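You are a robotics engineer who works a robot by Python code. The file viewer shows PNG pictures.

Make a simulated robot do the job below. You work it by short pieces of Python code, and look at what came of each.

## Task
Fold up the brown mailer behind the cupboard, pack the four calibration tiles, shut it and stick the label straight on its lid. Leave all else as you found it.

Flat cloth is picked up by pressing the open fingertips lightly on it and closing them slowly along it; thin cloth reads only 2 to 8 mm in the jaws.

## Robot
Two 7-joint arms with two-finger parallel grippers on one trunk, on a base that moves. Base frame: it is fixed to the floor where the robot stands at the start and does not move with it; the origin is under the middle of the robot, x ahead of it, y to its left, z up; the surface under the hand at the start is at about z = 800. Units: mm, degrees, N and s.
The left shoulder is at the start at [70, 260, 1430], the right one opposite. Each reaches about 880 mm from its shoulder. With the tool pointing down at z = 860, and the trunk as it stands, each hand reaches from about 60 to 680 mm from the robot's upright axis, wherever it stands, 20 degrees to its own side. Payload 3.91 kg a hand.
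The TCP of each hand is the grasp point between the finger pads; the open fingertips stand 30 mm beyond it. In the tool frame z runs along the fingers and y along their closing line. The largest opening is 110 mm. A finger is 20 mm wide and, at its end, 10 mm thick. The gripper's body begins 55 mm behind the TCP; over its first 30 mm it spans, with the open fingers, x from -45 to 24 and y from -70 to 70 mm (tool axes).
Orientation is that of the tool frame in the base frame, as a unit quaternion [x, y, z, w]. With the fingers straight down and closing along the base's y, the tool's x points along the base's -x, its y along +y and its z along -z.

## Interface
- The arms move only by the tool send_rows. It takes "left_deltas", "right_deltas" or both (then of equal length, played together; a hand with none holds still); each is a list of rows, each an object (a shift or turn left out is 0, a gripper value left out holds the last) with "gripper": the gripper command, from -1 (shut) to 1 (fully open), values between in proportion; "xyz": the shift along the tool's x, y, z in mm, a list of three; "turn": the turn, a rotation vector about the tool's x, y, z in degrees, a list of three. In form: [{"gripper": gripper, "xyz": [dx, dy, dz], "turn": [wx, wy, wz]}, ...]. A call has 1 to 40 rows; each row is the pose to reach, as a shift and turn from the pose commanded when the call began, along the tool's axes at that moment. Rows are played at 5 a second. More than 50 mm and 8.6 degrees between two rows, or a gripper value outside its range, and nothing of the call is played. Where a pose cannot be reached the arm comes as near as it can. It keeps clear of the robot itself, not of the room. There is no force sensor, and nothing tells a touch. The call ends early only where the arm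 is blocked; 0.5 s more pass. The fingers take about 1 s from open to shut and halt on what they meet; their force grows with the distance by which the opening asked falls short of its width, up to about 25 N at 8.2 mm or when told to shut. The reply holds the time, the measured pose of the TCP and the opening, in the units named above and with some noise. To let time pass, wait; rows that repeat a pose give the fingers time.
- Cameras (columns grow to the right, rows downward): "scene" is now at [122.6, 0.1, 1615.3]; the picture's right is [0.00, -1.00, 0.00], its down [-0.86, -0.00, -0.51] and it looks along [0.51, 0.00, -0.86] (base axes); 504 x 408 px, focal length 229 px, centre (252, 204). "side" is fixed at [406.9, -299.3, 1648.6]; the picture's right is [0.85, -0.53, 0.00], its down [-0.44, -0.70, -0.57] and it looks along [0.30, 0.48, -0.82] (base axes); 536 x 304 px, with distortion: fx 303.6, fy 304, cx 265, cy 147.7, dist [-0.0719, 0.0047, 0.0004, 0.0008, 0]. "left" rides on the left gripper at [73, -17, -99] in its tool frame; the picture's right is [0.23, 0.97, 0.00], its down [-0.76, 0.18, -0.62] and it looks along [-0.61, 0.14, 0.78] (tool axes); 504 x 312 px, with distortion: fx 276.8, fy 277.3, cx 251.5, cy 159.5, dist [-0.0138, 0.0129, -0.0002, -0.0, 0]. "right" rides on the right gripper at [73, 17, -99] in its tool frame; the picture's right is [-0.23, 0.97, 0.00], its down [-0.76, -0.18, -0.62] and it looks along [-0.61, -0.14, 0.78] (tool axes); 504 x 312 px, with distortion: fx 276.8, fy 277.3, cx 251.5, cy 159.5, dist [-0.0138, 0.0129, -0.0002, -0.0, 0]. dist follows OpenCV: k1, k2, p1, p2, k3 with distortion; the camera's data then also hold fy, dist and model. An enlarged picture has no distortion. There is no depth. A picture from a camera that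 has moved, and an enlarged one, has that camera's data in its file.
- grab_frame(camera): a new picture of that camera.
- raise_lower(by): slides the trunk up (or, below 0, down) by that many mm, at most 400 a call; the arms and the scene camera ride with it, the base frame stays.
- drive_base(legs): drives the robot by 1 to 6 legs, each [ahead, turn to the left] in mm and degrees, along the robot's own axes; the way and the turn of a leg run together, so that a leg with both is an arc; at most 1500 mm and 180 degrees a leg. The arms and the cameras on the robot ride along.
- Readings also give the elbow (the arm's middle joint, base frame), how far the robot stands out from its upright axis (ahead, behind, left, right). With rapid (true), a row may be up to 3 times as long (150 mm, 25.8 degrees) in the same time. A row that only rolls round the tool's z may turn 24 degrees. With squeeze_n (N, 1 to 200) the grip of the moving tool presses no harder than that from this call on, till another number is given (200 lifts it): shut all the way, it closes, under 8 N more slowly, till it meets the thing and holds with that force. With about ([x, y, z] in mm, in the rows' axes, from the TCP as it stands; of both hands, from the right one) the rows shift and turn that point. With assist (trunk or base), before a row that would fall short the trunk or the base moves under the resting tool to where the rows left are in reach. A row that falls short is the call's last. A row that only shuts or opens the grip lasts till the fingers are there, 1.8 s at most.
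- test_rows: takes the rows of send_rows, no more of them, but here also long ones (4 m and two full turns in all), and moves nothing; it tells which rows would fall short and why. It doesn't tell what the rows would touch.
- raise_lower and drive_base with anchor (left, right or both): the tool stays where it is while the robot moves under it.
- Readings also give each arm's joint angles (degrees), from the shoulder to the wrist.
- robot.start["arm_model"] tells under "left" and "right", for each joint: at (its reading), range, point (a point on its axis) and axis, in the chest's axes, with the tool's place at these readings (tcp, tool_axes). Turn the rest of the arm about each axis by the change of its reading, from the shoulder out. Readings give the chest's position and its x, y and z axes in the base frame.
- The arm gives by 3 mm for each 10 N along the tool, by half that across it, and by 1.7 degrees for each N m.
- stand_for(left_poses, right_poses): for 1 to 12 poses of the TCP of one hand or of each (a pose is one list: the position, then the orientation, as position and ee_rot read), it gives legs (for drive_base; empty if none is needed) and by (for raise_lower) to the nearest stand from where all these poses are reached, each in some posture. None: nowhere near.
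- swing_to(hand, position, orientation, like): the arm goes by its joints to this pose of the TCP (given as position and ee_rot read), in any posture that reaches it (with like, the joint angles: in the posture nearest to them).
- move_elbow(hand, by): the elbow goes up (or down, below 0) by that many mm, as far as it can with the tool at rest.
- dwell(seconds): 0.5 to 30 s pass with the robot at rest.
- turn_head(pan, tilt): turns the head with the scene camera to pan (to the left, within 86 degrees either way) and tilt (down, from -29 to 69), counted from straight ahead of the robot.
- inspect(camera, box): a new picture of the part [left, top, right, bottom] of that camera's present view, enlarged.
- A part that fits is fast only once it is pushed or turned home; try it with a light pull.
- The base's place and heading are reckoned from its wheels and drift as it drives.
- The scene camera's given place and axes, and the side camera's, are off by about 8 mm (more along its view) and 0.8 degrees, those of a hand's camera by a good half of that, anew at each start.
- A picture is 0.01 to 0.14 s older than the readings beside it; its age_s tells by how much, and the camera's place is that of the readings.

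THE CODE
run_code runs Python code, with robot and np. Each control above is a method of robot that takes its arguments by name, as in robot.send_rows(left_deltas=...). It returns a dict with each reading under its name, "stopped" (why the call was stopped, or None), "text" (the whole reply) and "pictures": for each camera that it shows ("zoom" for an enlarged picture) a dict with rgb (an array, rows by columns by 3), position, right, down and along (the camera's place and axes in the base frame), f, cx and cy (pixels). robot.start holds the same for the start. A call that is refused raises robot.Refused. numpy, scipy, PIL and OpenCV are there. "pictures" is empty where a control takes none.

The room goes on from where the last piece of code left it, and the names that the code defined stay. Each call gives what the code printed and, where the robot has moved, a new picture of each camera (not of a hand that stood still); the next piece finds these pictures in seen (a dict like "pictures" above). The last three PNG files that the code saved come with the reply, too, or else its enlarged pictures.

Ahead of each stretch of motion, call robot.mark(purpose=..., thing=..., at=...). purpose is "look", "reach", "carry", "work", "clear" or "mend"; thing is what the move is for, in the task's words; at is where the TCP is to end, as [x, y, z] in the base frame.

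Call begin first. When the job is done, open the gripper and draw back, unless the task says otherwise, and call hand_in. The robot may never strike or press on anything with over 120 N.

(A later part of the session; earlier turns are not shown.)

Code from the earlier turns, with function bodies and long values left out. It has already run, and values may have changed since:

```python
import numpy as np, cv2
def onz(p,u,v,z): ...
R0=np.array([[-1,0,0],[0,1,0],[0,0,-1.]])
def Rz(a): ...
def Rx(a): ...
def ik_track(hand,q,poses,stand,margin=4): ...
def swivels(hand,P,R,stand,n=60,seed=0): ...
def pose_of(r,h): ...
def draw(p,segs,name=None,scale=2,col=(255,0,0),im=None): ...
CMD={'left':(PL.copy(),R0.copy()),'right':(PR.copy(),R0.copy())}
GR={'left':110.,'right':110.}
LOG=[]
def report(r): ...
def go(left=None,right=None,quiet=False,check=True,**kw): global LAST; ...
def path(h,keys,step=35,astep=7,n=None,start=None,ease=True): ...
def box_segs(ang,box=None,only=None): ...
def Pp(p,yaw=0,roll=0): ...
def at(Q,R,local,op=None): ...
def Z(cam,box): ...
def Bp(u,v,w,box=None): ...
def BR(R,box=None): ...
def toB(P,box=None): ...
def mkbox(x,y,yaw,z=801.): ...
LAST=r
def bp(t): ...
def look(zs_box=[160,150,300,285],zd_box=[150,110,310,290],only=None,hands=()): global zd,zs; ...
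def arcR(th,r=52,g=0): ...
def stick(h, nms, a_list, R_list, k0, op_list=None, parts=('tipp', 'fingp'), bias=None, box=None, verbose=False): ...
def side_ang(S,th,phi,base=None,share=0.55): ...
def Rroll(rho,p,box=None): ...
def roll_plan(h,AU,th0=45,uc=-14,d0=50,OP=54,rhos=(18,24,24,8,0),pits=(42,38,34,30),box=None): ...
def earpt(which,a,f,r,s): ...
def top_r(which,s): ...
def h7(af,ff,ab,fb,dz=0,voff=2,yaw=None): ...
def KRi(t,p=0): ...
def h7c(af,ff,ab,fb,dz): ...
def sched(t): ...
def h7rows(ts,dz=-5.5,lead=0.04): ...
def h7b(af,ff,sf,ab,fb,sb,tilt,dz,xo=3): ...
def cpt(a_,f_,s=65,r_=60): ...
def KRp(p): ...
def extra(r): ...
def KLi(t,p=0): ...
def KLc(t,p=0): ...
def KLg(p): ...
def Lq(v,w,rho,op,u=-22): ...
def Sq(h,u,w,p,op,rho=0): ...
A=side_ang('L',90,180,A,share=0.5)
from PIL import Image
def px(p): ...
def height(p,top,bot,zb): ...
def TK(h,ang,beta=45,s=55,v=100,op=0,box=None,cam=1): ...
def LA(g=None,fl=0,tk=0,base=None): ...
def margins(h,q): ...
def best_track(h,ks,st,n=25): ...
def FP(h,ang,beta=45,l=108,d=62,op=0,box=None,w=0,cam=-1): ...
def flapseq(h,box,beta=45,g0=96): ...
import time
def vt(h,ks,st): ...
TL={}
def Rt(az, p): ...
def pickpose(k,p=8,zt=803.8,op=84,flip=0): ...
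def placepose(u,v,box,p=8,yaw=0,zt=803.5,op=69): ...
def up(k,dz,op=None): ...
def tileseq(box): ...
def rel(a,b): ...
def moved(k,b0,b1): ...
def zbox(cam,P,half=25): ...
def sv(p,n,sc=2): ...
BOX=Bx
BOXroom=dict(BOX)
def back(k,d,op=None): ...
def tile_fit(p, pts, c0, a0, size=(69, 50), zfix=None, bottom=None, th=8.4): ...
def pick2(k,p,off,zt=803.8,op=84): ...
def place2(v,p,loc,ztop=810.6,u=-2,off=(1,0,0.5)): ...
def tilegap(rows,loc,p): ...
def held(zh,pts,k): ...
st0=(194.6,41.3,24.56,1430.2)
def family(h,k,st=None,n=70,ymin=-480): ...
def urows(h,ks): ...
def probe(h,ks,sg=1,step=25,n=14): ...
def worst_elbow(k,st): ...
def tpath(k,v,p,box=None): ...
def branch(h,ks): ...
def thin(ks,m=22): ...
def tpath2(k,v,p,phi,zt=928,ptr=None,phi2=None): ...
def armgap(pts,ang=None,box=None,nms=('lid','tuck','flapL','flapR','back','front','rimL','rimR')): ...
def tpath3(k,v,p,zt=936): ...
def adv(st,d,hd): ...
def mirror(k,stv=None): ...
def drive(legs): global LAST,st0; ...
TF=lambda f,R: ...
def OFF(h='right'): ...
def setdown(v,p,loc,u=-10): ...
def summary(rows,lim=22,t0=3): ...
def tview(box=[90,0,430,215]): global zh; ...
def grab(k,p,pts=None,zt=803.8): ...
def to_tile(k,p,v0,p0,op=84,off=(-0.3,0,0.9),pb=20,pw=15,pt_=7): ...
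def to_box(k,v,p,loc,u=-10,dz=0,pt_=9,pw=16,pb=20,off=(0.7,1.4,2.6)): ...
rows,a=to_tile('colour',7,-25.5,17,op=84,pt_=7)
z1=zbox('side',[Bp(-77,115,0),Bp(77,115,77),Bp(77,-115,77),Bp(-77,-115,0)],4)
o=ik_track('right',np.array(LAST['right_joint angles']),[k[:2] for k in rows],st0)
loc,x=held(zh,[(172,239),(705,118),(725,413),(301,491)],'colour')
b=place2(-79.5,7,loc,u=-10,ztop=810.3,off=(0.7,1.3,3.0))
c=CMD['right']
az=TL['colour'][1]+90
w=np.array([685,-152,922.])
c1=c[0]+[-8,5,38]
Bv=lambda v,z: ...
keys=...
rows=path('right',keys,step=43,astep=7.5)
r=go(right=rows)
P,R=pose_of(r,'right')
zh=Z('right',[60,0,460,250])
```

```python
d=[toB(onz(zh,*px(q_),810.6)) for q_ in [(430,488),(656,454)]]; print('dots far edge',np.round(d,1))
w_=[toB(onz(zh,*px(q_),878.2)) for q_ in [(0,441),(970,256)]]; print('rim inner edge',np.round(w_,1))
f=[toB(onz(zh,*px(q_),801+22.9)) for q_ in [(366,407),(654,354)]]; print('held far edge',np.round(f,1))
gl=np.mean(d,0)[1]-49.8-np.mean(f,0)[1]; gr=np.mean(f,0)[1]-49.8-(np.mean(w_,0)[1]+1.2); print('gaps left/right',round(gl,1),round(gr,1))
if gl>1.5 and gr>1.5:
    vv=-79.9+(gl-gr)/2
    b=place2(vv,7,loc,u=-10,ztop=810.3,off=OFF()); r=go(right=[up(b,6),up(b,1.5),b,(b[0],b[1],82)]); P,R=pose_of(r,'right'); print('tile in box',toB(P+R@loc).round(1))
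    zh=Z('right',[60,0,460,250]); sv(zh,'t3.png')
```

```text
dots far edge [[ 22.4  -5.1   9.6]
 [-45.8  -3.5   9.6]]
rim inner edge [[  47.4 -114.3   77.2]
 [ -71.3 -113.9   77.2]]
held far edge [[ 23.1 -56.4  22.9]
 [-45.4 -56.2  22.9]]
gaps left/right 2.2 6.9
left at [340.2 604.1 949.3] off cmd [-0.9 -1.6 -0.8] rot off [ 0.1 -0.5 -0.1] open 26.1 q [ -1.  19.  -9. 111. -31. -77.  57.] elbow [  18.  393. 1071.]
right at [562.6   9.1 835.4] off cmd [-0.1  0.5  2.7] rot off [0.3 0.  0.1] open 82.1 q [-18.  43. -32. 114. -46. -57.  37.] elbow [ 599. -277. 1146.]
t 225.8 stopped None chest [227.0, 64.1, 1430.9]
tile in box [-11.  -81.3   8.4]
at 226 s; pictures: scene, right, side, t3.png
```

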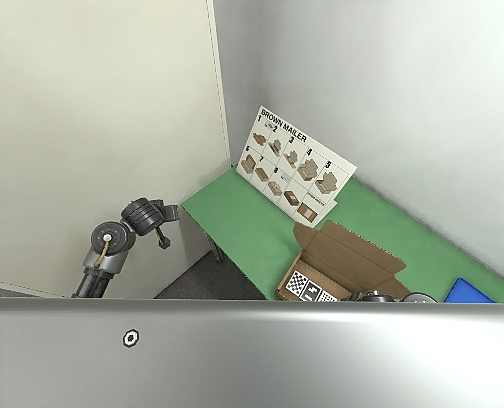

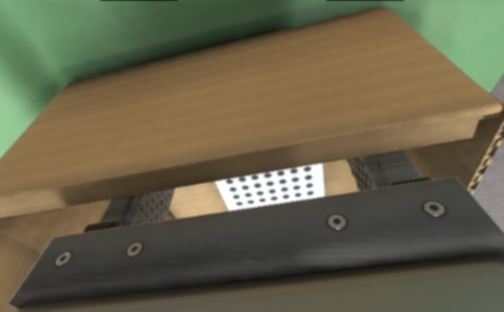

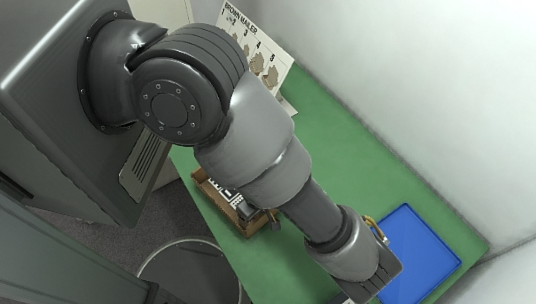

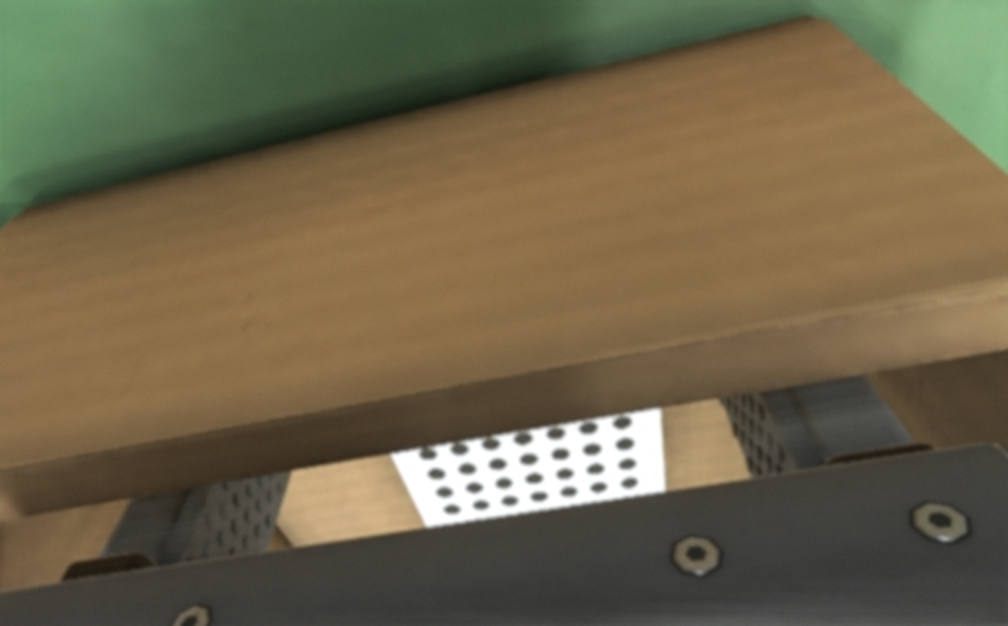

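```python
st0=(227,64,46.6,1431)
anchorR=(Bp(-15,-75,150),TF(6,Rt(100,18)),30)
def sim(h,q,seq,verbose=True):
    out=[]
    for name,ks,st in seq:
        sts=st if isinstance(st,list) else [st]*len(ks); O=[]
        for k,s in zip(ks,sts):
            o=ik_track(h,q,[k[:2]],s)[-1]; q=o[0]; O.append(o)
        if verbose: print(' ',h[0],name,'q',q.round(0).astype(int).tolist(),'elb',O[-1][1].round(0),'ey',round(min(o[1][1] for o in O)) if h=='right' else round(max(o[1][1] for o in O)),'marg',round(min(margins(h,o[0]).min() for o in O)),'j6',round(min(o[0][5] for o in O)),'err',round(max(o[2] for o in O)))
    return q
def legs_st(st,legs,n=10):
    out=[]
    for d,hd in legs:
        out+=[adv(st,d*f,hd*f) for f in np.linspace(0,1,n+1)[1:]]; st=out[-1]
    return out
def lidseq(h,beta=62,l=116,d=57,tk=28,g0=96,g1=42,fl=96):
    return [FP(h,LA(g0,f,tk),beta,l,d) for f in np.linspace(0,fl,13)]+[FP(h,LA(g,fl,tk),beta,l,d) for g in np.linspace(g0,g1,9)[1:]]
def pth(h,k0,keys,**kw): return path(h,keys,start=(k0[0],k0[1],0),**kw)
for legs in ([[-225,-32]],[[0,-16],[-215,-17]]):
  for dz in (0,-80):
    S=legs_st(st0,legs); S2=S[-1]; S3=S2[:3]+(S2[3]+dz,); print(legs,dz,np.round(S2),'box rf',(Rz(-S2[2])@(BOX['c']-[S2[0],S2[1],0]))[:2].round(0),'worst',min(worst_elbow(anchorR,s) for s in S))
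    fs=lidseq('right'); pre=back(fs[0],50)
    sim('right',np.array(LAST['right_joint angles']),[('lift',path('right',[anchorR]),st0),('drive',[anchorR]*len(S),S),('trunk',[anchorR]*3,[S2[:3]+(S2[3]+dz*f,) for f in (.3,.6,1)]),('pre',pth('right',anchorR,[pre,fs[0]]),S3),('fold',fs[:13],S3),('lower',fs[13:],S3)])
    kl=(Rz(S2[2]-st0[2])@(CMD['left'][0]-[st0[0],st0[1],0])+[S2[0],S2[1],dz],Rz(S2[2]-st0[2])@CMD['left'][1],26)
    ts=[TK('left',LA(96,0,t),62,s=62,v=88,cam=-1) for t in np.linspace(0,56,8)]; fs=lidseq('left')
    sim('left',np.array(LAST['left_joint angles']),[('totuck',pth('left',kl,[back(ts[0],50),ts[0]]),S3),('tuck',ts,S3),('pre',pth('left',ts[-1],[back(fs[0],50),fs[0]]),S3),('fold',fs[:13],S3),('lower',fs[13:],S3)])
```

```text
[[-225, -32]] 0 [  36.  -49.   15. 1431.] box rf [539.   6.] worst -356
  r lift q [-28, 52, -26, 138, -39, -60, 40] elb [ 613. -328. 1202.] ey -328 marg 6 j6 -60 err 0
  r drive q [44, 15, -55, 78, -75, -39, 40] elb [ 452. -288. 1178.] ey -314 marg 5 j6 -59 err 0
  r trunk q [44, 15, -55, 78, -75, -39, 40] elb [ 452. -288. 1178.] ey -288 marg 9 j6 -39 err 0
  r pre q [67, 12, -72, 28, -75, 7, 14] elb [ 521. -244. 1295.] ey -320 marg 4 j6 -33 err 0
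  r fold q [61, 12, -78, 79, -80, -49, 156] elb [ 504. -247. 1256.] ey -344 marg 4 j6 -56 err 0
  r lower q [59, -1, -143, 81, -18, -100, 168] elb [ 462. -178. 1213.] ey -278 marg 4 j6 -100 err 6
  l totuck q [49, -18, 22, 57, -3, -110, -89] elb [ 349.  190. 1216.] ey 287 marg 4 j6 -111 err 20
  l tuck q [24, -19, -6, 102, 74, -95, -168] elb [ 238.  142. 1118.] ey 190 marg 4 j6 -110 err 59
  l pre q [54, -11, 22, 33, 48, -94, -143] elb [ 363.  245. 1236.] ey 260 marg 4 j6 -108 err 49
  l fold q [29, -8, -36, 77, 80, -86, -41] elb [ 254.  202. 1120.] ey 245 marg 4 j6 -97 err 0
  l lower q [-7, -5, -25, 82, 25, 0, 3] elb [  30.  169. 1055.] ey 182 marg 11 j6 -76 err 0
[[-225, -32]] -80 [  36.  -49.   15. 1431.] box rf [539.   6.] worst -356
  r lift q [-28, 52, -26, 138, -39, -60, 40] elb [ 613. -328. 1202.] ey -328 marg 6 j6 -60 err 0
  r drive q [44, 15, -55, 78, -75, -39, 40] elb [ 452. -288. 1178.] ey -314 marg 5 j6 -59 err 0
  r trunk q [58, 19, -67, 90, -80, -28, 61] elb [ 501. -298. 1169.] ey -298 marg 4 j6 -39 err 0
  r pre q [74, 21, -78, 51, -76, 12, 32] elb [ 536. -297. 1257.] ey -340 marg 4 j6 -20 err 0
  r fold q [78, 14, -91, 88, -80, -32, 168] elb [ 538. -250. 1270.] ey -361 marg 4 j6 -36 err 14
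  r lower q [64, 6, -132, 98, -29, -108, 168] elb [ 494. -214. 1168.] ey -293 marg 4 j6 -108 err 26
  l totuck q [71, -8, 48, 16, -80, -111, -17] elb [ 397.  283. 1247.] ey 305 marg 4 j6 -111 err 56
  l tuck q [26, -1, 2, 105, -80, -59, -16] elb [ 229.  264. 1026.] ey 283 marg 4 j6 -111 err 63
  l pre q [79, 13, -92, 33, -76, 26, 20] elb [ 382.  364. 1279.] ey 457 marg 4 j6 -52 err 0
  l fold q [78, 15, -92, 89, -80, -33, 165] elb [ 375.  377. 1273.] ey 453 marg 4 j6 -36 err 0
  l lower q [70, 4, -143, 100, -21, -103, 168] elb [ 373.  315. 1201.] ey 398 marg 4 j6 -103 err 7
[[0, -16], [-215, -17]] 0 [  29.  -17.   14. 1431.] box rf [538. -18.] worst -356
  r lift q [-28, 52, -26, 138, -39, -60, 40] elb [ 613. -328. 1202.] ey -328 marg 6 j6 -60 err 0
  r drive q [44, 18, -55, 80, -75, -37, 38] elb [ 441. -283. 1181.] ey -325 marg 4 j6 -60 err 0
  r trunk q [44, 18, -55, 80, -75, -37, 38] elb [ 441. -283. 1181.] ey -283 marg 9 j6 -37 err 0
  r pre q [69, 11, -79, 21, -75, 15, 9] elb [ 513. -213. 1304.] ey -309 marg 4 j6 -31 err 0
  r fold q [60, 16, -76, 81, -80, -50, 153] elb [ 492. -247. 1252.] ey -333 marg 4 j6 -56 err 0
  r lower q [60, 1, -143, 84, -18, -100, 168] elb [ 460. -169. 1218.] ey -287 marg 4 j6 -100 err 14
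  l totuck q [49, -19, 14, 56, 18, -109, -102] elb [ 346.  208. 1218.] ey 320 marg 4 j6 -111 err 15
  l tuck q [23, -19, -12, 102, 74, -92, -163] elb [ 229.  167. 1116.] ey 208 marg 4 j6 -109 err 63
  l pre q [54, -13, 22, 33, 52, -93, -144] elb [ 361.  257. 1236.] ey 272 marg 4 j6 -107 err 52
  l fold q [30, -10, -39, 75, 80, -86, -36] elb [ 255.  220. 1123.] ey 257 marg 4 j6 -95 err 0
  l lower q [-4, -4, -36, 79, 37, -1, 8] elb [  43.  210. 1054.] ey 210 marg 10 j6 -76 err 0
[[0, -16], [-215, -17]] -80 [  29.  -17.   14. 1431.] box rf [538. -18.] worst -356
  r lift q [-28, 52, -26, 138, -39, -60, 40] elb [ 613. -328. 1202.] ey -328 marg 6 j6 -60 err 0
  r drive q [44, 18, -55, 80, -75, -37, 38] elb [ 441. -283. 1181.] ey -325 marg 4 j6 -60 err 0
  r trunk q [58, 23, -66, 92, -80, -26, 59] elb [ 488. -295. 1170.] ey -295 marg 4 j6 -36 err 0
  r pre q [75, 22, -81, 49, -75, 15, 29] elb [ 526. -280. 1264.] ey -330 marg 4 j6 -19 err 0
  r fold q [78, 17, -92, 91, -80, -33, 168] elb [ 529. -247. 1273.] ey -354 marg 4 j6 -35 err 9
  r lower q [68, 6, -140, 100, -21, -107, 167] elb [ 494. -192. 1187.] ey -289 marg 4 j6 -107 err 20
  l totuck q [55, -19, 13, 56, 18, -111, -98] elb [ 367.  213. 1171.] ey 300 marg 4 j6 -111 err 52
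  l tuck q [24, -19, -14, 109, 62, -92, -148] elb [ 232.  166. 1038.] ey 213 marg 4 j6 -111 err 33
  l pre q [47, -15, 25, 61, -2, -111, -94] elb [ 335.  239. 1119.] ey 254 marg 4 j6 -111 err 32
  l fold q [32, 1, -40, 95, 24, -105, 20] elb [ 253.  293. 1043.] ey 293 marg 4 j6 -111 err 9
  l lower q [70, 1, -143, 98, -18, -104, 166] elb [ 374.  325. 1195.] ey 432 marg 4 j6 -104 err 0
at 226 s; pictures: none, as the robot has not moved
```

```python
def seq_rf(a,beta,g1=56,cam=-1,l=116,d=57,yb=0):
    b=mkbox(a,yb,0)
    return [FP('left',LA(97,f),beta,l,d,box=b,cam=cam) for f in np.linspace(0,95,8)]+[FP('left',LA(g,95),beta,l,d,box=b,cam=cam) for g in np.linspace(97,g1,5)[1:]]
def evalseq(ks,st,mid=7,n=14):
    res=[]
    for s in swivels('left',ks[mid][0],ks[mid][1],st,n=n):
        f=ik_track('left',s[0],[k[:2] for k in ks[mid:]],st); bk=ik_track('left',s[0],[k[:2] for k in ks[:mid][::-1]],st)[::-1]; o=bk+f
        if max(x[2] for x in o)>1: continue
        Q=np.array([x[0] for x in o]); jump=np.abs(np.diff(Q,axis=0)).max()
        body=min(x[1][1]+max(0,x[1][0]-150)*0.8 for x in o)
        res.append((round(min(margins('left',q).min() for q in Q)),round(jump),round(body),Q))
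    return res
t0=time.time()
for a in (490,540,580):
  for dz in (0,-70):
    for beta in (25,38,50,62,80):
        r=[x for x in evalseq(seq_rf(a,beta),(0,0,0,1430+dz)) if x[2]>190]
        if r:
            x=max(r,key=lambda x:x[0]-0.2*x[1]); print(a,dz,beta,'m',x[0],'jump',x[1],'body',x[2],*[x[3][i].round(0).astype(int).tolist() for i in (0,7,-1)])
        else: print(a,dz,beta,'none')
print(time.time()-t0)
```

```text
490 0 25 m 20 jump 32 body 231 [60, 21, -80, 31, -62, 53, 10] [8, 1, -47, 99, 59, -45, -10] [-1, -1, -53, 65, 64, 22, 25]
490 0 38 m 4 jump 56 body 209 [58, 18, -55, 28, -80, 18, -1] [12, -2, -45, 99, 69, -61, -22] [-2, 4, -56, 80, 60, 3, 16]
490 0 50 none
490 0 62 none
490 0 80 m 4 jump 48 body 261 [35, -12, 17, 67, -30, -110, -66] [23, -6, -20, 89, 2, -110, 24] [48, 23, -113, 105, 33, -81, 84]
490 -70 25 m 9 jump 54 body 222 [56, 27, -55, 48, -75, 32, 13] [11, -4, -46, 109, 74, -50, -32] [-1, 6, -59, 86, 65, 11, 13]
490 -70 38 none
490 -70 50 none
490 -70 62 none
490 -70 80 none
540 0 25 m 10 jump 46 body 228 [62, 11, -109, 13, -21, 78, 46] [20, 8, -59, 90, 57, -53, 8] [11, -1, -66, 51, 74, 11, 38]
540 0 38 m 4 jump 72 body 319 [68, 11, -109, 18, -45, 64, 30] [33, 17, -69, 94, 28, -76, 46] [19, 8, -89, 66, 80, -21, 36]
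540 0 50 none
540 0 62 m 7 jump 17 body 241 [45, -11, 28, 50, -2, -102, -97] [28, -1, -41, 84, 54, -93, -8] [5, 7, -53, 91, 52, -34, 10]
540 0 80 m 5 jump 17 body 494 [83, 3, -135, 41, -47, 39, 53] [78, 7, -105, 65, -69, -7, 153] [66, 14, -118, 97, -42, -70, 163]
540 -70 25 m 4 jump 46 body 300 [69, 23, -94, 38, -45, 60, 32] [55, 18, -108, 100, 71, -83, 38] [15, 8, -78, 75, 80, -4, 25]
540 -70 38 none
540 -70 50 none
540 -70 62 none
540 -70 80 none
580 0 25 none
580 0 38 none
580 0 50 none
580 0 62 m 8 jump 28 body 271 [58, -3, 28, 19, -17, -86, -83] [30, -5, -31, 77, 32, -88, 4] [11, 7, -54, 85, 49, -36, 16]
580 0 80 m 14 jump 19 body 303 [57, -5, 8, 23, -18, -87, -71] [38, -9, -21, 63, 23, -100, 4] [14, 6, -47, 90, 38, -60, 15]
580 -70 25 m 4 jump 43 body 322 [68, 11, -112, 12, -17, 82, 56] [49, 20, -89, 96, 40, -77, 52] [21, 7, -81, 67, 80, -9, 31]
580 -70 38 none
580 -70 50 m 6 jump 28 body 498 [81, 11, -122, 30, -39, 60, 47] [74, 14, -90, 85, -74, -47, 159] [73, 6, -136, 96, -26, -96, 166]
580 -70 62 m 9 jump 17 body 300 [55, -10, 22, 43, 15, -104, -107] [40, -1, -46, 79, 66, -103, -17] [13, 7, -54, 98, 57, -46, 3]
580 -70 80 m 4 jump 30 body 318 [56, -7, 16, 38, -33, -103, -59] [39, -10, -12, 73, -5, -111, 25] [34, 23, -70, 103, 10, -79, 66]
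42.35430598258972
at 226 s; pictures: none, as the robot has not moved
```

```python
for legs in ([[-172,-33.6]],[[-185,-33.6]]):
  S=legs_st(st0,legs); S2=S[-1]; print(legs,np.round(S2),'box rf',(Rz(-S2[2])@(BOX['c']-[S2[0],S2[1],0]))[:2].round(0),'worst in drive',min(worst_elbow(anchorR,s) for s in S))
  for beta in (20,30):
    print('beta',beta)
    fs=lidseq('right',beta,l=104,d=60,tk=47,g1=56); pre=back(fs[0],50); ap=pth('right',anchorR,[(Bp(20,-200,190),Rt(100,45)),pre,fs[0]])
    print('   worst elbow',min(worst_elbow(k,S2) for k in ap),min(worst_elbow(k,S2) for k in fs))
    sim('right',np.array(LAST['right_joint angles']),[('lift',path('right',[anchorR]),st0),('drive',[anchorR]*len(S),S),('pre',ap,S2),('fold',fs[:13],S2),('lower',fs[13:],S2)])
    kl=(Rz(S2[2]-st0[2])@(CMD['left'][0]-[st0[0],st0[1],0])+[S2[0],S2[1],0],Rz(S2[2]-st0[2])@CMD['left'][1],26)
    ts=[TK('left',LA(96,0,t),beta-10,s=48,v=102,cam=-1) for t in np.linspace(0,95,12)]; fs=lidseq('left',beta,l=104,d=60,tk=47,g1=48)
    sim('left',np.array(LAST['left_joint angles']),[('totuck',pth('left',kl,[back(ts[0],50),ts[0]]),S2),('tuck',ts,S2),('pre',pth('left',ts[-1],[back(ts[-1],50),back(fs[0],50),fs[0]]),S2),('fold',fs[:13],S2),('lower',fs[13:],S2)])
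```

```text
[[-172, -33.6]] [  80.  -20.   13. 1431.] box rf [489.   3.] worst in drive -356
beta 20
   worst elbow -461 -450
  r lift q [-28, 52, -26, 138, -39, -60, 40] elb [ 613. -328. 1202.] ey -328 marg 6 j6 -60 err 0
  r drive q [42, 19, -58, 90, -77, -40, 47] elb [ 477. -295. 1168.] ey -315 marg 5 j6 -59 err 0
  r pre q [57, 18, -81, 23, -63, 61, 4] elb [ 532. -273. 1236.] ey -416 marg 8 j6 -34 err 0
  r fold q [-4, -12, -29, 97, 42, -25, -18] elb [ 187. -169. 1063.] ey -396 marg 11 j6 -34 err 0
  r lower q [-5, -12, -26, 59, 41, 46, 12] elb [ 179. -170. 1063.] ey -201 marg 11 j6 -18 err 0
  l totuck q [58, 16, -56, 29, -77, 46, 0] elb [ 385.  400. 1247.] ey 457 marg 4 j6 -76 err 0
  l tuck q [34, 27, -47, 62, -47, 43, -73] elb [ 262.  443. 1154.] ey 444 marg 7 j6 29 err 0
  l pre q [60, 15, -96, 18, -52, 73, 13] elb [ 388.  386. 1240.] ey 481 marg 11 j6 40 err 0
  l fold q [-7, -17, -18, 99, 30, -25, -23] elb [ 105.  127. 1072.] ey 434 marg 6 j6 -34 err 0
  l lower q [-2, -14, -11, 48, 21, 65, 4] elb [ 129.  156. 1065.] ey 158 marg 8 j6 -16 err 0
beta 30
   worst elbow -462 -448
  r lift q [-28, 52, -26, 138, -39, -60, 40] elb [ 613. -328. 1202.] ey -328 marg 6 j6 -60 err 0
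  r drive q [42, 19, -58, 90, -77, -40, 47] elb [ 477. -295. 1168.] ey -315 marg 5 j6 -59 err 0
  r pre q [56, 19, -62, 27, -75, 33, -2] elb [ 533. -284. 1239.] ey -418 marg 6 j6 -35 err 0
  r fold q [3, -6, -39, 98, 57, -43, -18] elb [ 238. -189. 1059.] ey -385 marg 9 j6 -50 err 0
  r lower q [-4, -4, -44, 68, 55, 22, 18] elb [ 191. -212. 1055.] ey -235 marg 19 j6 -36 err 0
  l totuck q [55, 19, -49, 43, -76, 29, 10] elb [ 369.  420. 1240.] ey 466 marg 4 j6 -79 err 20
  l tuck q [26, 29, -44, 74, -32, 33, -65] elb [ 217.  447. 1134.] ey 458 marg 8 j6 17 err 0
  l pre q [62, 16, -85, 21, -66, 53, 3] elb [ 393.  395. 1256.] ey 499 marg 8 j6 24 err 0
  l fold q [8, 2, -48, 98, 59, -49, -9] elb [ 164.  257. 1059.] ey 470 marg 18 j6 -52 err 0
  l lower q [2, -6, -48, 48, 66, 34, 36] elb [ 134.  194. 1058.] ey 270 marg 17 j6 -40 err 0
[[-185, -33.6]] [  69.  -27.   13. 1431.] box rf [502.   7.] worst in drive -356
beta 20
   worst elbow -458 -448
  r lift q [-28, 52, -26, 138, -39, -60, 40] elb [ 613. -328. 1202.] ey -328 marg 6 j6 -60 err 0
  r drive q [43, 18, -58, 87, -76, -39, 45] elb [ 470. -294. 1171.] ey -315 marg 5 j6 -59 err 0
  r pre q [59, 16, -88, 21, -55, 66, 11] elb [ 523. -267. 1239.] ey -411 marg 9 j6 -34 err 0
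  r fold q [-2, -12, -28, 95, 42, -25, -17] elb [ 187. -168. 1064.] ey -389 marg 11 j6 -34 err 0
  r lower q [-3, -13, -25, 57, 40, 46, 12] elb [ 179. -169. 1064.] ey -200 marg 10 j6 -18 err 0
  l totuck q [61, 16, -69, 27, -70, 57, 6] elb [ 385.  389. 1261.] ey 450 marg 4 j6 -76 err 0
  l tuck q [37, 26, -50, 58, -47, 45, -74] elb [ 264.  435. 1162.] ey 437 marg 9 j6 32 err 0
  l pre q [60, 13, -101, 14, -42, 78, 22] elb [ 379.  370. 1238.] ey 472 marg 12 j6 44 err 0
  l fold q [24, -19, 74, 6, -67, 35, -100] elb [ 254.  186. 1100.] ey 400 marg 4 j6 -7 err 146
  l lower q [11, -11, 17, 20, -60, 74, -64] elb [ 192.  200. 1071.] ey 220 marg 4 j6 15 err 113
beta 30
   worst elbow -459 -446
  r lift q [-28, 52, -26, 138, -39, -60, 40] elb [ 613. -328. 1202.] ey -328 marg 6 j6 -60 err 0
  r drive q [43, 18, -58, 87, -76, -39, 45] elb [ 470. -294. 1171.] ey -315 marg 5 j6 -59 err 0
  r pre q [60, 16, -76, 21, -69, 46, 2] elb [ 530. -267. 1252.] ey -413 marg 7 j6 -34 err 0
  r fold q [9, -2, -46, 95, 61, -47, -11] elb [ 263. -213. 1061.] ey -395 marg 15 j6 -51 err 0
  r lower q [1, -3, -53, 63, 63, 17, 25] elb [ 210. -217. 1055.] ey -248 marg 20 j6 -40 err 0
  l totuck q [60, 17, -55, 33, -77, 35, 5] elb [ 380.  399. 1261.] ey 459 marg 4 j6 -79 err 17
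  l tuck q [27, 28, -43, 71, -35, 34, -67] elb [ 217.  436. 1136.] ey 447 marg 7 j6 18 err 0
  l pre q [63, 15, -95, 20, -57, 62, 11] elb [ 387.  381. 1259.] ey 487 marg 9 j6 25 err 0
  l fold q [10, 3, -49, 97, 57, -50, -6] elb [ 164.  261. 1062.] ey 460 marg 17 j6 -52 err 0
  l lower q [3, -6, -48, 46, 66, 33, 38] elb [ 134.  189. 1059.] ey 270 marg 17 j6 -42 err 0
at 226 s; pictures: none, as the robot has not moved
```

```python
def vtx(h,ks,stv):
    c=np.array([stv[0],stv[1],stv[3]-st0[3]])
    if h=='right': k2=[mirror((np.asarray(k[0])-[0,0,c[2]],k[1]),stv) for k in ks]
    else: k2=[(Rz(st0[2]-stv[2])@(np.asarray(k[0])-c)+[st0[0],st0[1],0],Rz(st0[2]-stv[2])@k[1]) for k in ks]
    t=robot.test_rows(left_deltas=urows('left',k2[:40]))['text']
    return 'ok' if 'every row' in t else t.replace('left hand would fall short: ','').replace(' (1 is at the shoulder)','')[:105]
def flapV2(h,beta=78,g1=40): return [FP(h,LA(97,f,0),beta,121,52) for f in np.linspace(0,95,6)]+[FP(h,LA(g,95,0),beta,121,52) for g in np.linspace(97,g1,5)[1:]]
for d,hd in ((-192,-36),(-210,-35),(-228,-34)):
    S2=adv(st0,d,hd); print(np.round(S2),'box rf',(Rz(-S2[2])@(BOX['c']-[S2[0],S2[1],0]))[:2].round(0))
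    fl=flapV2('left'); fr=flapV2('right')
    print('  flaps',vtx('left',[back(fl[0],50)]+fl,S2),'|',vtx('right',[anchorR,back(fr[0],50)]+fr,S2),'worst',min(worst_elbow(k,S2) for k in fr))
    for bt in (25,45):
        ts=[TK('left',LA(47,90,t),bt,s=52,v=102,cam=-1) for t in (0,30,60,85,50)]
        Rs=BR(Rx(-35)@Rz(-90)@R0); stop=at(Bp(96,70,48),Rs,[0,0,30],0)
        sq=[back(fl[0],50)]+fl+[back(fl[-1],50),back(ts[0],50)]+ts+[back(ts[-1],50),up(back(stop,40),40),stop]
        print('  left tuck+stop',bt,len(sq),vtx('left',sq,S2))
    pu=[(Bp(-60,10,235),BR(Pp(35)),0),(Bp(-90,10,165),BR(Pp(52)),0),(Bp(-100,10,105),BR(Pp(68)),0),(Bp(-70,0,120),BR(Pp(40)),0)]
    R=Pp(80,90); k=(np.array([508,-350,875.]),R,0); k2=(Bp(-66,-20,94),BR(R),0)
    print('  right push',vtx('right',[anchorR,back(fr[0],50)]+fr+[back(fr[-1],60)]+pu,S2),'| label',vtx('right',[pu[-1],(np.array([430,-200,930.]),Pp(65,50)),back(k,50),k,up(k,45),up(k2,20),k2,back(k2,40)],S2))
```

```text
[  61.  -26.   11. 1431.] box rf [508.  26.]
  flaps ok | ok worst -347
  left tuck+stop 25 21 row 13, 14, 15, 16, 17, 18, 19, 20, 21 (row 13: joint 3, 7 at its end; short by 103.0 mm and 96.0 degrees
  left tuck+stop 45 21 row 13, 14, 15, 16, 17, 18, 19, 20, 21 (row 13: joint 3, 7 at its end; short by 96.0 mm and 82.0 degrees;
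  right push ok | label ok
[  46.  -37.   12. 1431.] box rf [525.  24.]
  flaps ok | ok worst -346
  left tuck+stop 25 21 row 13, 14, 15, 16, 17, 18, 19, 20, 21 (row 13: joint 3, 7 at its end; short by 104.0 mm and 98.0 degrees
  left tuck+stop 45 21 row 13, 14, 15, 16, 17, 18, 19, 20, 21 (row 13: joint 3, 7 at its end; short by 103.0 mm and 88.0 degrees
  right push ok | label ok
[  32.  -47.   13. 1431.] box rf [542.  22.]
  flaps row 11 (row 11: joint 3, 7 at its end; short by 4.0 mm and 2.0 degrees; another posture of the arm reache | ok worst -345
  left tuck+stop 25 21 row 11, 13, 14, 15, 16, 17, 18, 19, 20, 21 (row 11: joint 3, 7 at its end; short by 4.0 mm and 2.0 degree
  left tuck+stop 45 21 row 11, 13, 14, 15, 16, 17, 18, 19, 20, 21 (row 11: joint 3, 7 at its end; short by 4.0 mm and 2.0 degree
  right push ok | label row 7 (row 7: the arm would meet the robot's body; short by 10.0 mm and 0.0 degrees; another posture of t
at 226 s; pictures: scene, side
```

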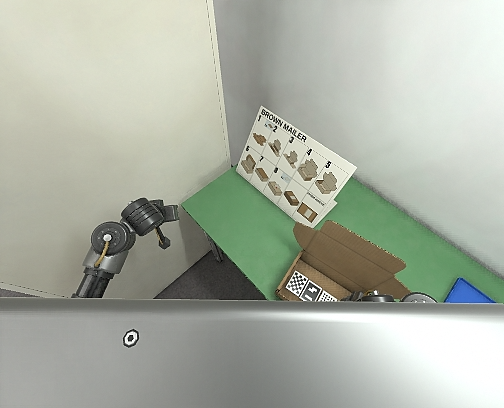

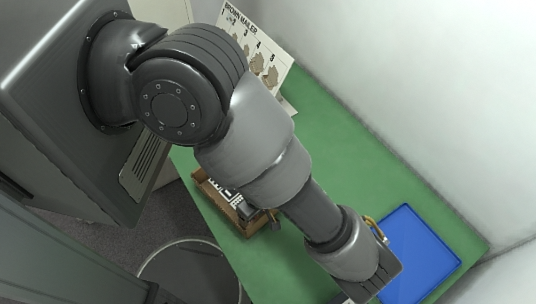

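```python
anchorR=(Bp(-12,-68,138),TF(6,Rt(100,21)),34)
c=CMD['right']
rows=path('right',[(c[0]+BR(np.eye(3))@[0,5,30],TF(1,Rt(101.7,7)),82),(Bp(-10,-68,105),TF(4,Rt(101,14)),66),anchorR],n=6)
summary(rows,lim=12,t0=1.5)
robot.mark(purpose='clear',thing='colour calibration tile',at=[float(v) for v in anchorR[0]])
r=go(right=rows)
S=legs_st(st0,[[-192,-36]],12); q=np.array(LAST['right_joint angles'])
for s in S:
    o=ik_track('right',q,[anchorR[:2]],s)[-1]; q=o[0]; print(np.round(s[:3]),q.round(0),o[1].round(0),round(armgap(o[3])),worst_elbow(anchorR,s))
```

```text
6 rows; elbow y min -337 worst -349 lid gap 25 err 0 q end [-33.  48. -20. 135. -34. -55.  29.] q range [-33.  43. -32. 117. -55. -60.  29.] [-17.  48. -20. 135. -34. -55.  47.]
right closest (mm,row,lag): {}
{'disp': (189, 'cam'), 'tray': (191, 'cam'), 'card': (243, 'j6'), 'label': (208, 'cam')} every row is in reach
left at [340.1 604.1 949.3] off cmd [-1.  -1.6 -0.8] rot off [ 0.1 -0.6 -0.1] open 26.1 q [ -1.  19.  -9. 111. -31. -77.  57.] elbow [  18.  393. 1071.]
right at [559.9  23.4 941.3] off cmd [ 1.8 -0.1  2.3] rot off [-0.1  0.3  0. ] open 56.8 q [-32.  48. -20. 135. -36. -55.  31.] elbow [ 585. -336. 1197.]
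t 227.5 stopped None chest [227.0, 64.1, 1430.9]
[216.  53.  44.] [-21.  49. -26. 133. -45. -55.  40.] [ 587. -332. 1177.] 78 -352
[204.  42.  41.] [-10.  48. -32. 131. -55. -54.  49.] [ 586. -326. 1163.] 77 -354
[191.  32.  38.] [ -1.  45. -35. 128. -63. -53.  54.] [ 578. -321. 1151.] 76 -356
[178.  22.  35.] [  6.  42. -38. 125. -69. -51.  57.] [ 566. -317. 1142.] 76 -356
[165.  14.  32.] [ 12.  39. -40. 121. -73. -50.  57.] [ 551. -313. 1135.] 77 -356
[151.   6.  29.] [ 17.  35. -41. 116. -76. -48.  56.] [ 534. -310. 1130.] 78 -356
[137.  -2.  26.] [ 21.  31. -42. 111. -78. -47.  54.] [ 517. -306. 1128.] 78 -355
[122.  -8.  23.] [ 25.  28. -43. 105. -78. -46.  50.] [ 500. -303. 1128.] 78 -353
[107. -14.  20.] [ 28.  24. -45.  99. -78. -45.  46.] [ 483. -298. 1130.] 78 -351
[ 92. -19.  17.] [ 32.  20. -46.  93. -78. -44.  42.] [ 466. -294. 1134.] 78 -347
[ 77. -23.  14.] [ 35.  16. -47.  86. -77. -43.  37.] [ 449. -288. 1141.] 78 -343
[ 61. -26.  11.] [ 38.  12. -49.  79. -75. -42.  32.] [ 433. -282. 1150.] 78 -336
at 228 s; pictures: scene, right, side
```

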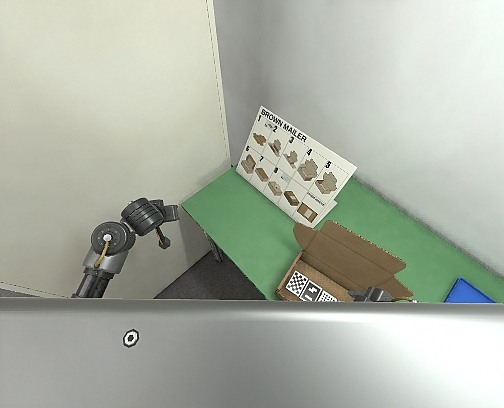

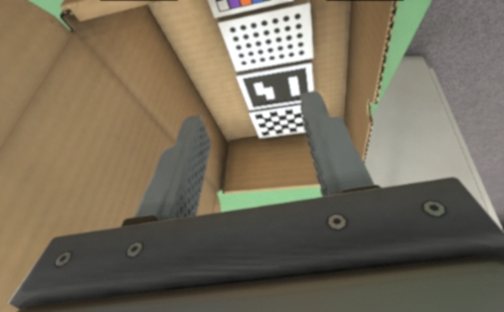

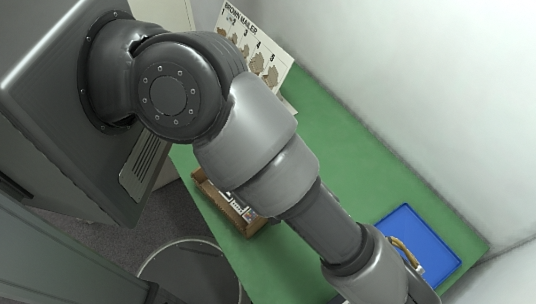

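```python
o=LAST; oldL=pose_of(o,'left'); offR=OFF('right')
robot.mark(purpose='reach',thing='lid flaps of the brown mailer',at=[float(v) for v in anchorR[0]])
r=robot.drive_base(legs=[[-192,-36]],anchor='right'); LAST=r; LOG.append(r)
hd=lambda x:np.degrees(np.arctan2(x['chest axes'][0][1],x['chest axes'][0][0]))
Rr=Rz(hd(r)-hd(o)); CMD['left']=(pose_of(r,'left')[0]-Rr@(oldL[0]-CMD['left'][0]),Rr@CMD['left'][1])
c=r['chest position']; st0=(c[0],c[1],hd(r),c[2]); print(np.round(st0,1)); report(r); print(r['stands out']); extra(r)
look([175,135,325,285],[150,80,320,260],only=['base','front','back','lid','tuck','flapL','flapR','rimL','rimR'])
```

```text
[  58.5  -26.9   10.1 1431.8]
left at [471.7 339.8 950.1] off cmd [-1.8 -0.7 -0.8] rot off [-0.1 -0.5 -0.2] open 26.1 q [ -1.  19.  -9. 111. -31. -77.  56.] elbow [  85.  363. 1072.]
right at [558.1  19.6 940.6] off cmd [ 0.  -3.9  1.6] rot off [ 0.2  0.2 -0.6] open 34.0 q [ 39.  13. -50.  79. -74. -41.  33.] elbow [ 433. -286. 1154.]
t 233.7 stopped None chest [58.5, -26.9, 1431.8]
[565.0, 284.0, 447.0, 402.0]
[]
at 234 s; pictures: scene, right, left, side, a.png, b.png
```

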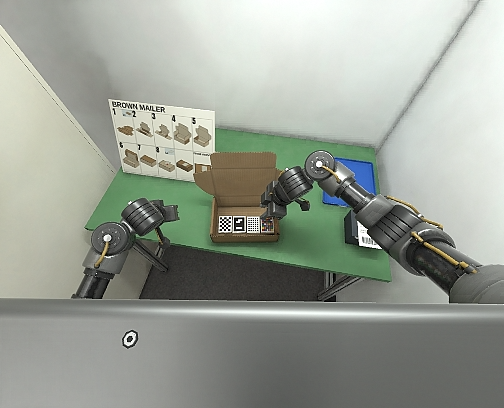

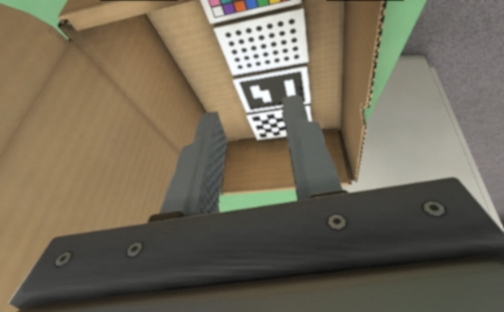

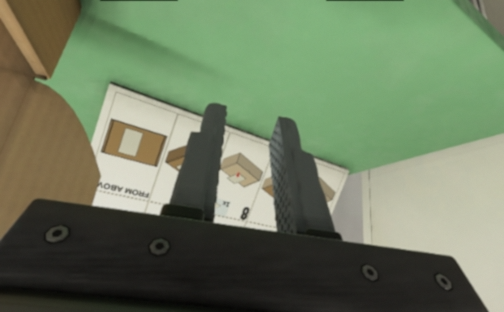

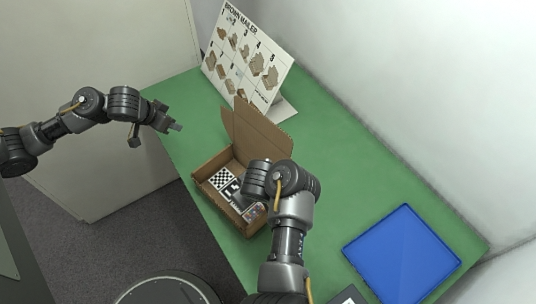

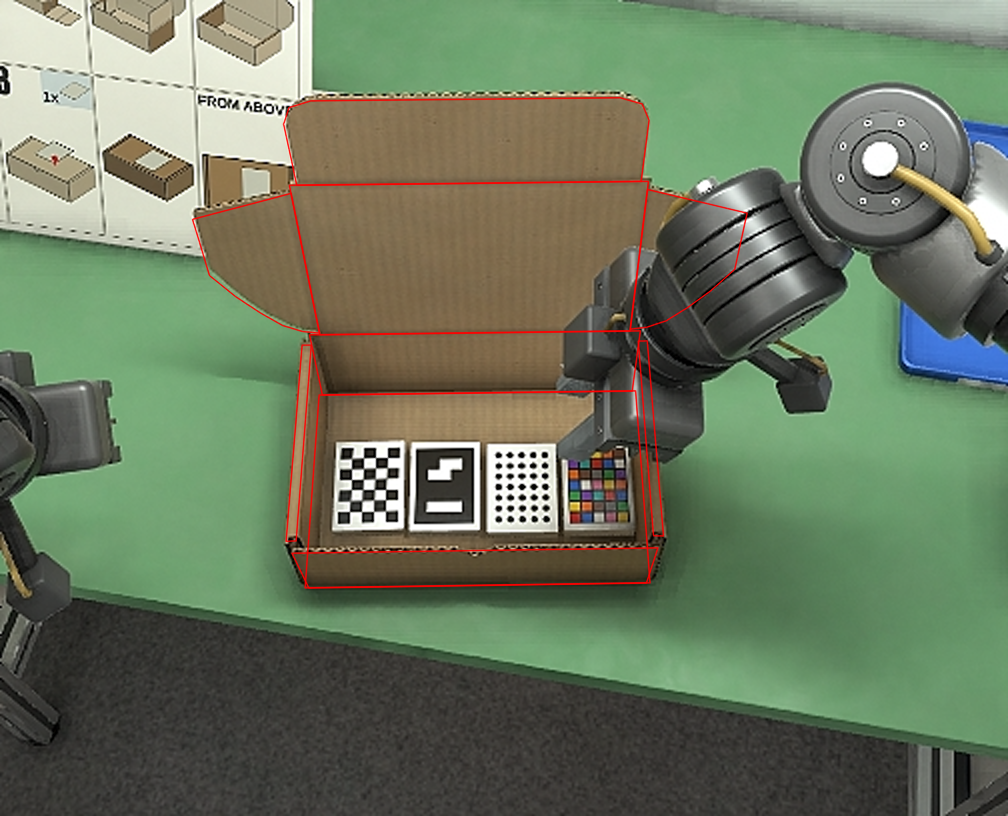

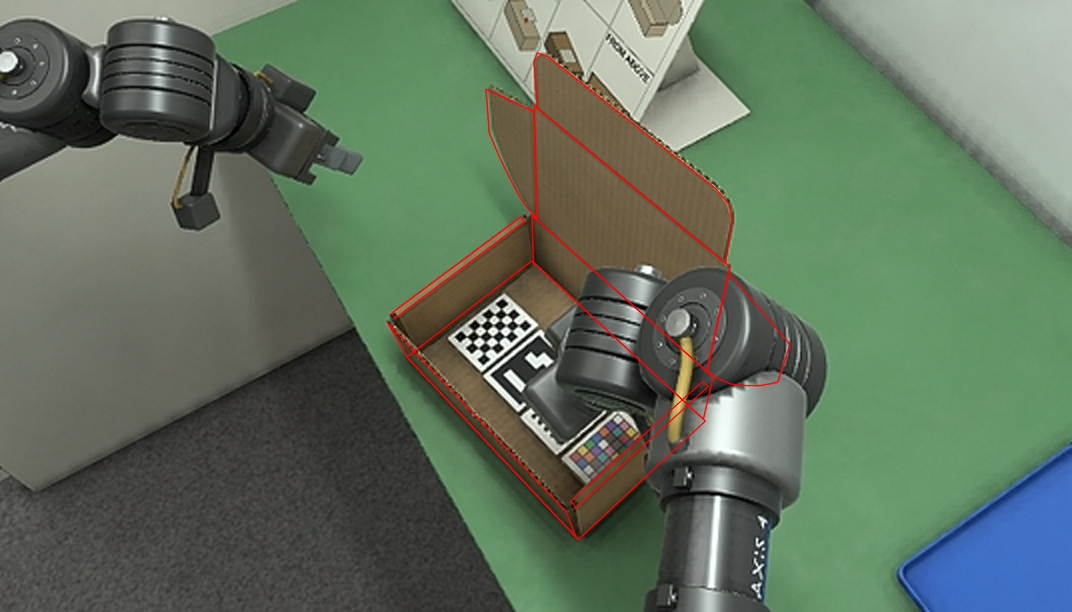

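```python
P,R=pose_of(LAST,'right'); CMD['right']=(P-[0.8,0,1.6],R); GR['right']=34
z1=Z('scene',[188,145,248,200]); z2=Z('scene',[205,205,295,250]); z3=Z('scene',[235,145,295,190])
for p,n in ((z1,'t1.png'),(z2,'t2.png'),(z3,'t3.png')):
    Image.fromarray(draw(p,box_segs(A,BOX,only=['base','front','back','lid','tuck','flapL','flapR','rimL','rimR']))).save(n)
def rt(h,ks):
    t=robot.test_rows(**{h+'_deltas':urows(h,ks[:40])})['text']
    return 'ok' if 'every row' in t else t.replace(h+' hand would fall short: ','').replace(' (1 is at the shoulder)','')[:150]
fl=flapV2('left'); fr=flapV2('right')
preL=thin(path('left',[back(fl[0],55)]),4); preR=thin(path('right',[(Bp(25,-140,190),Rt(100,16),30),back(fr[0],55)]),4)
print(rt('left',preL+fl),'|',rt('right',preR+fr))
print([branch('left',(preL+fl)[:n]) for n in (2,4,7,10,14)],[branch('right',(preR+fr)[:n]) for n in (2,4,7,10,14)])
for cam in (-1,1):
  for bt in (25,45,60,75):
    ts=[TK('left',LA(47,90,t),bt,s=55,v=100,cam=cam) for t in (0,28,56,85,50)]
    tr=thin(path('left',[back(fl[-1],50),back(ts[0],50)],start=fl[-1]),9)
    print(cam,bt,len(preL+fl+tr),rt('left',preL+fl+tr+ts))
```

```text
ok | ok
['264', '141', '95', '20', '9'] ['132', '146', '99', '24', '31']
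-1 25 23 row 17, 18, 19, 20, 21, 22, 23, 24, 25, 26, 27, 28 (row 17: joint 3, 7 at its end; short by 15.0 mm and 12.0 degrees; another posture of the arm reach
-1 45 23 row 18, 19, 20, 21, 22, 23, 24, 25, 26, 27, 28 (row 18: joint 3, 7 at its end; short by 19.0 mm and 12.0 degrees; another posture of the arm reaches t
-1 60 23 row 21, 22, 23, 24, 25, 26, 27, 28 (row 21: joint 3, 5 at its end; short by 6.0 mm and 6.0 degrees; another posture of the arm reaches the last pose; 
-1 75 23 row 24, 26, 27, 28 (row 24: the arm can't take that pose from this posture; short by 48.0 mm and 0.0 degrees; another posture of the arm reaches the l
1 25 23 row 17, 18, 19, 20, 21, 22 (row 17: joint 3, 7 at its end; short by 7.0 mm and 6.0 degrees; another posture of the arm reaches the last pose; with ass
1 45 23 row 17, 18, 19, 20, 21 (row 17: joint 3, 7 at its end; short by 4.0 mm and 3.0 degrees; another posture of the arm reaches the last pose; with assist 
1 60 23 row 18, 19, 20, 21, 22, 23 (row 18: joint 3, 7 at its end; short by 9.0 mm and 6.0 degrees; another posture of the arm reaches the last pose; with ass
1 75 23 row 20, 21, 22, 23 (row 20: joint 3, 7 at its end; short by 17.0 mm and 14.0 degrees; another posture of the arm reaches the last pose; with assist th
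at 234 s; pictures: scene, side, t1.png, t2.png, t3.png
```

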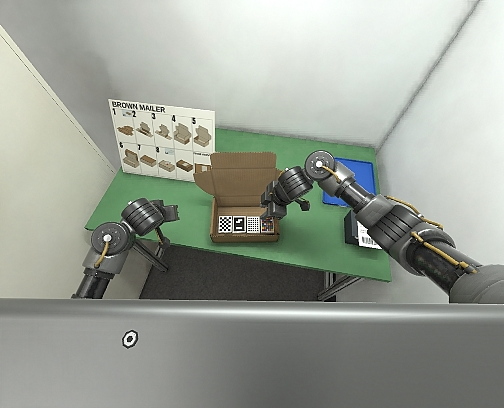

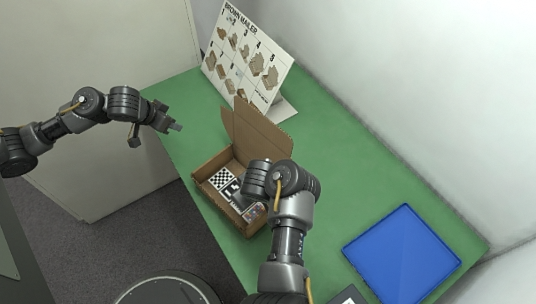

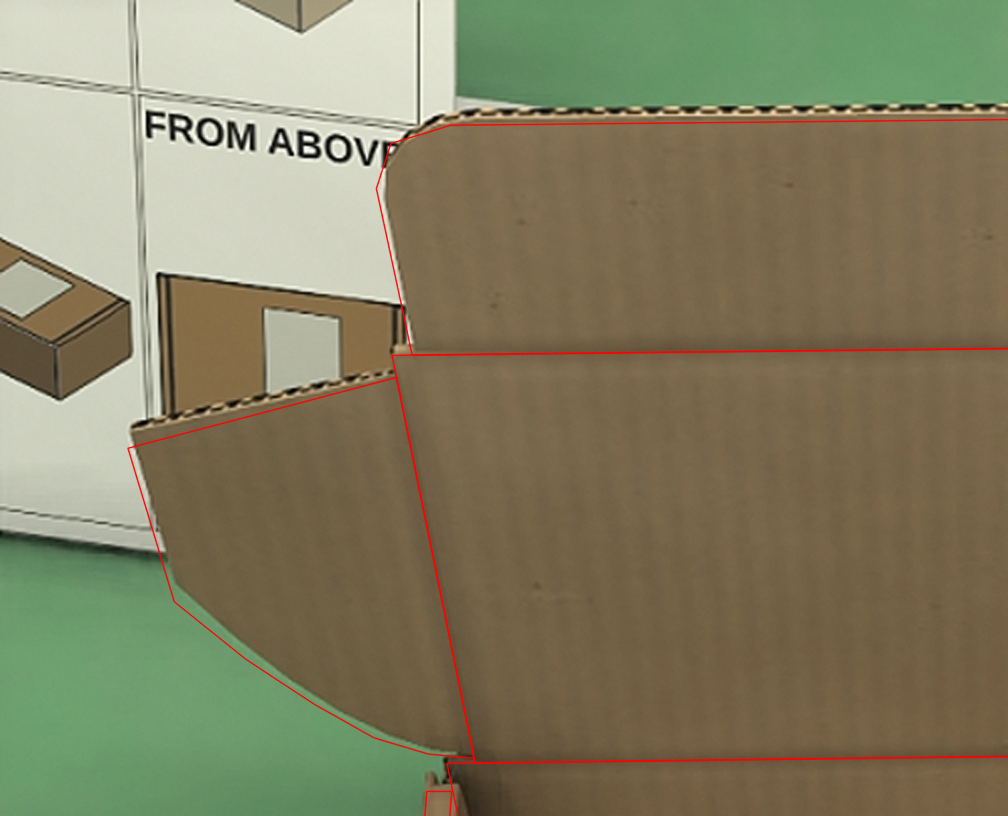

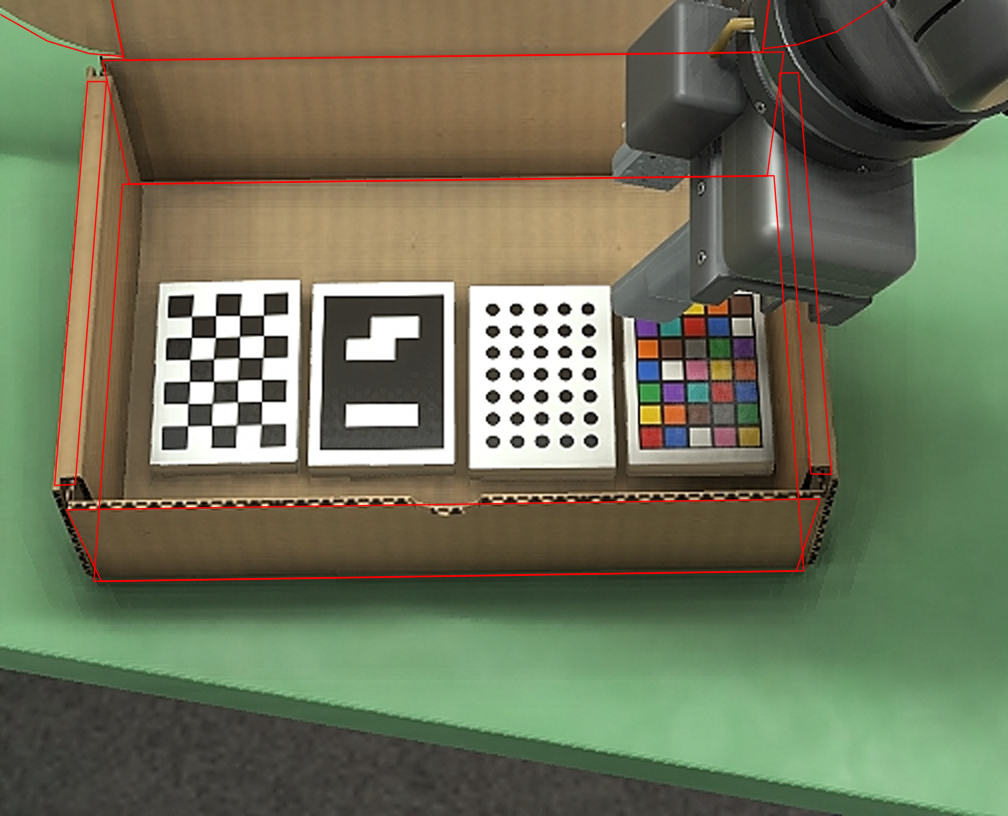

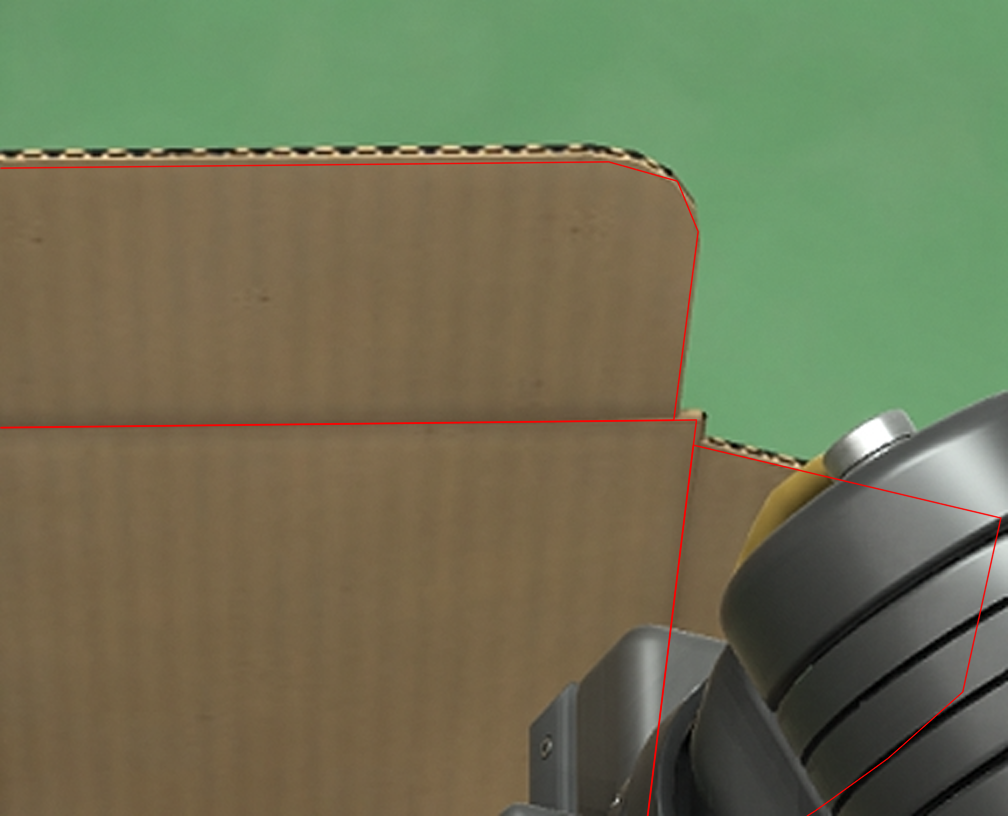

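```python
z4=Z('scene',[252,216,284,242]); sv(z4,'t1.png')
z5=zbox('side',[Bp(-50,-50,0),Bp(30,-50,10),Bp(30,-115,10),Bp(-50,-115,0)],8); sv(z5,'t2.png')
z6=Z('right',[170,0,370,110]); sv(z6,'t3.png')
```

```text
at 234 s; pictures: t1.png, t2.png, t3.png
```

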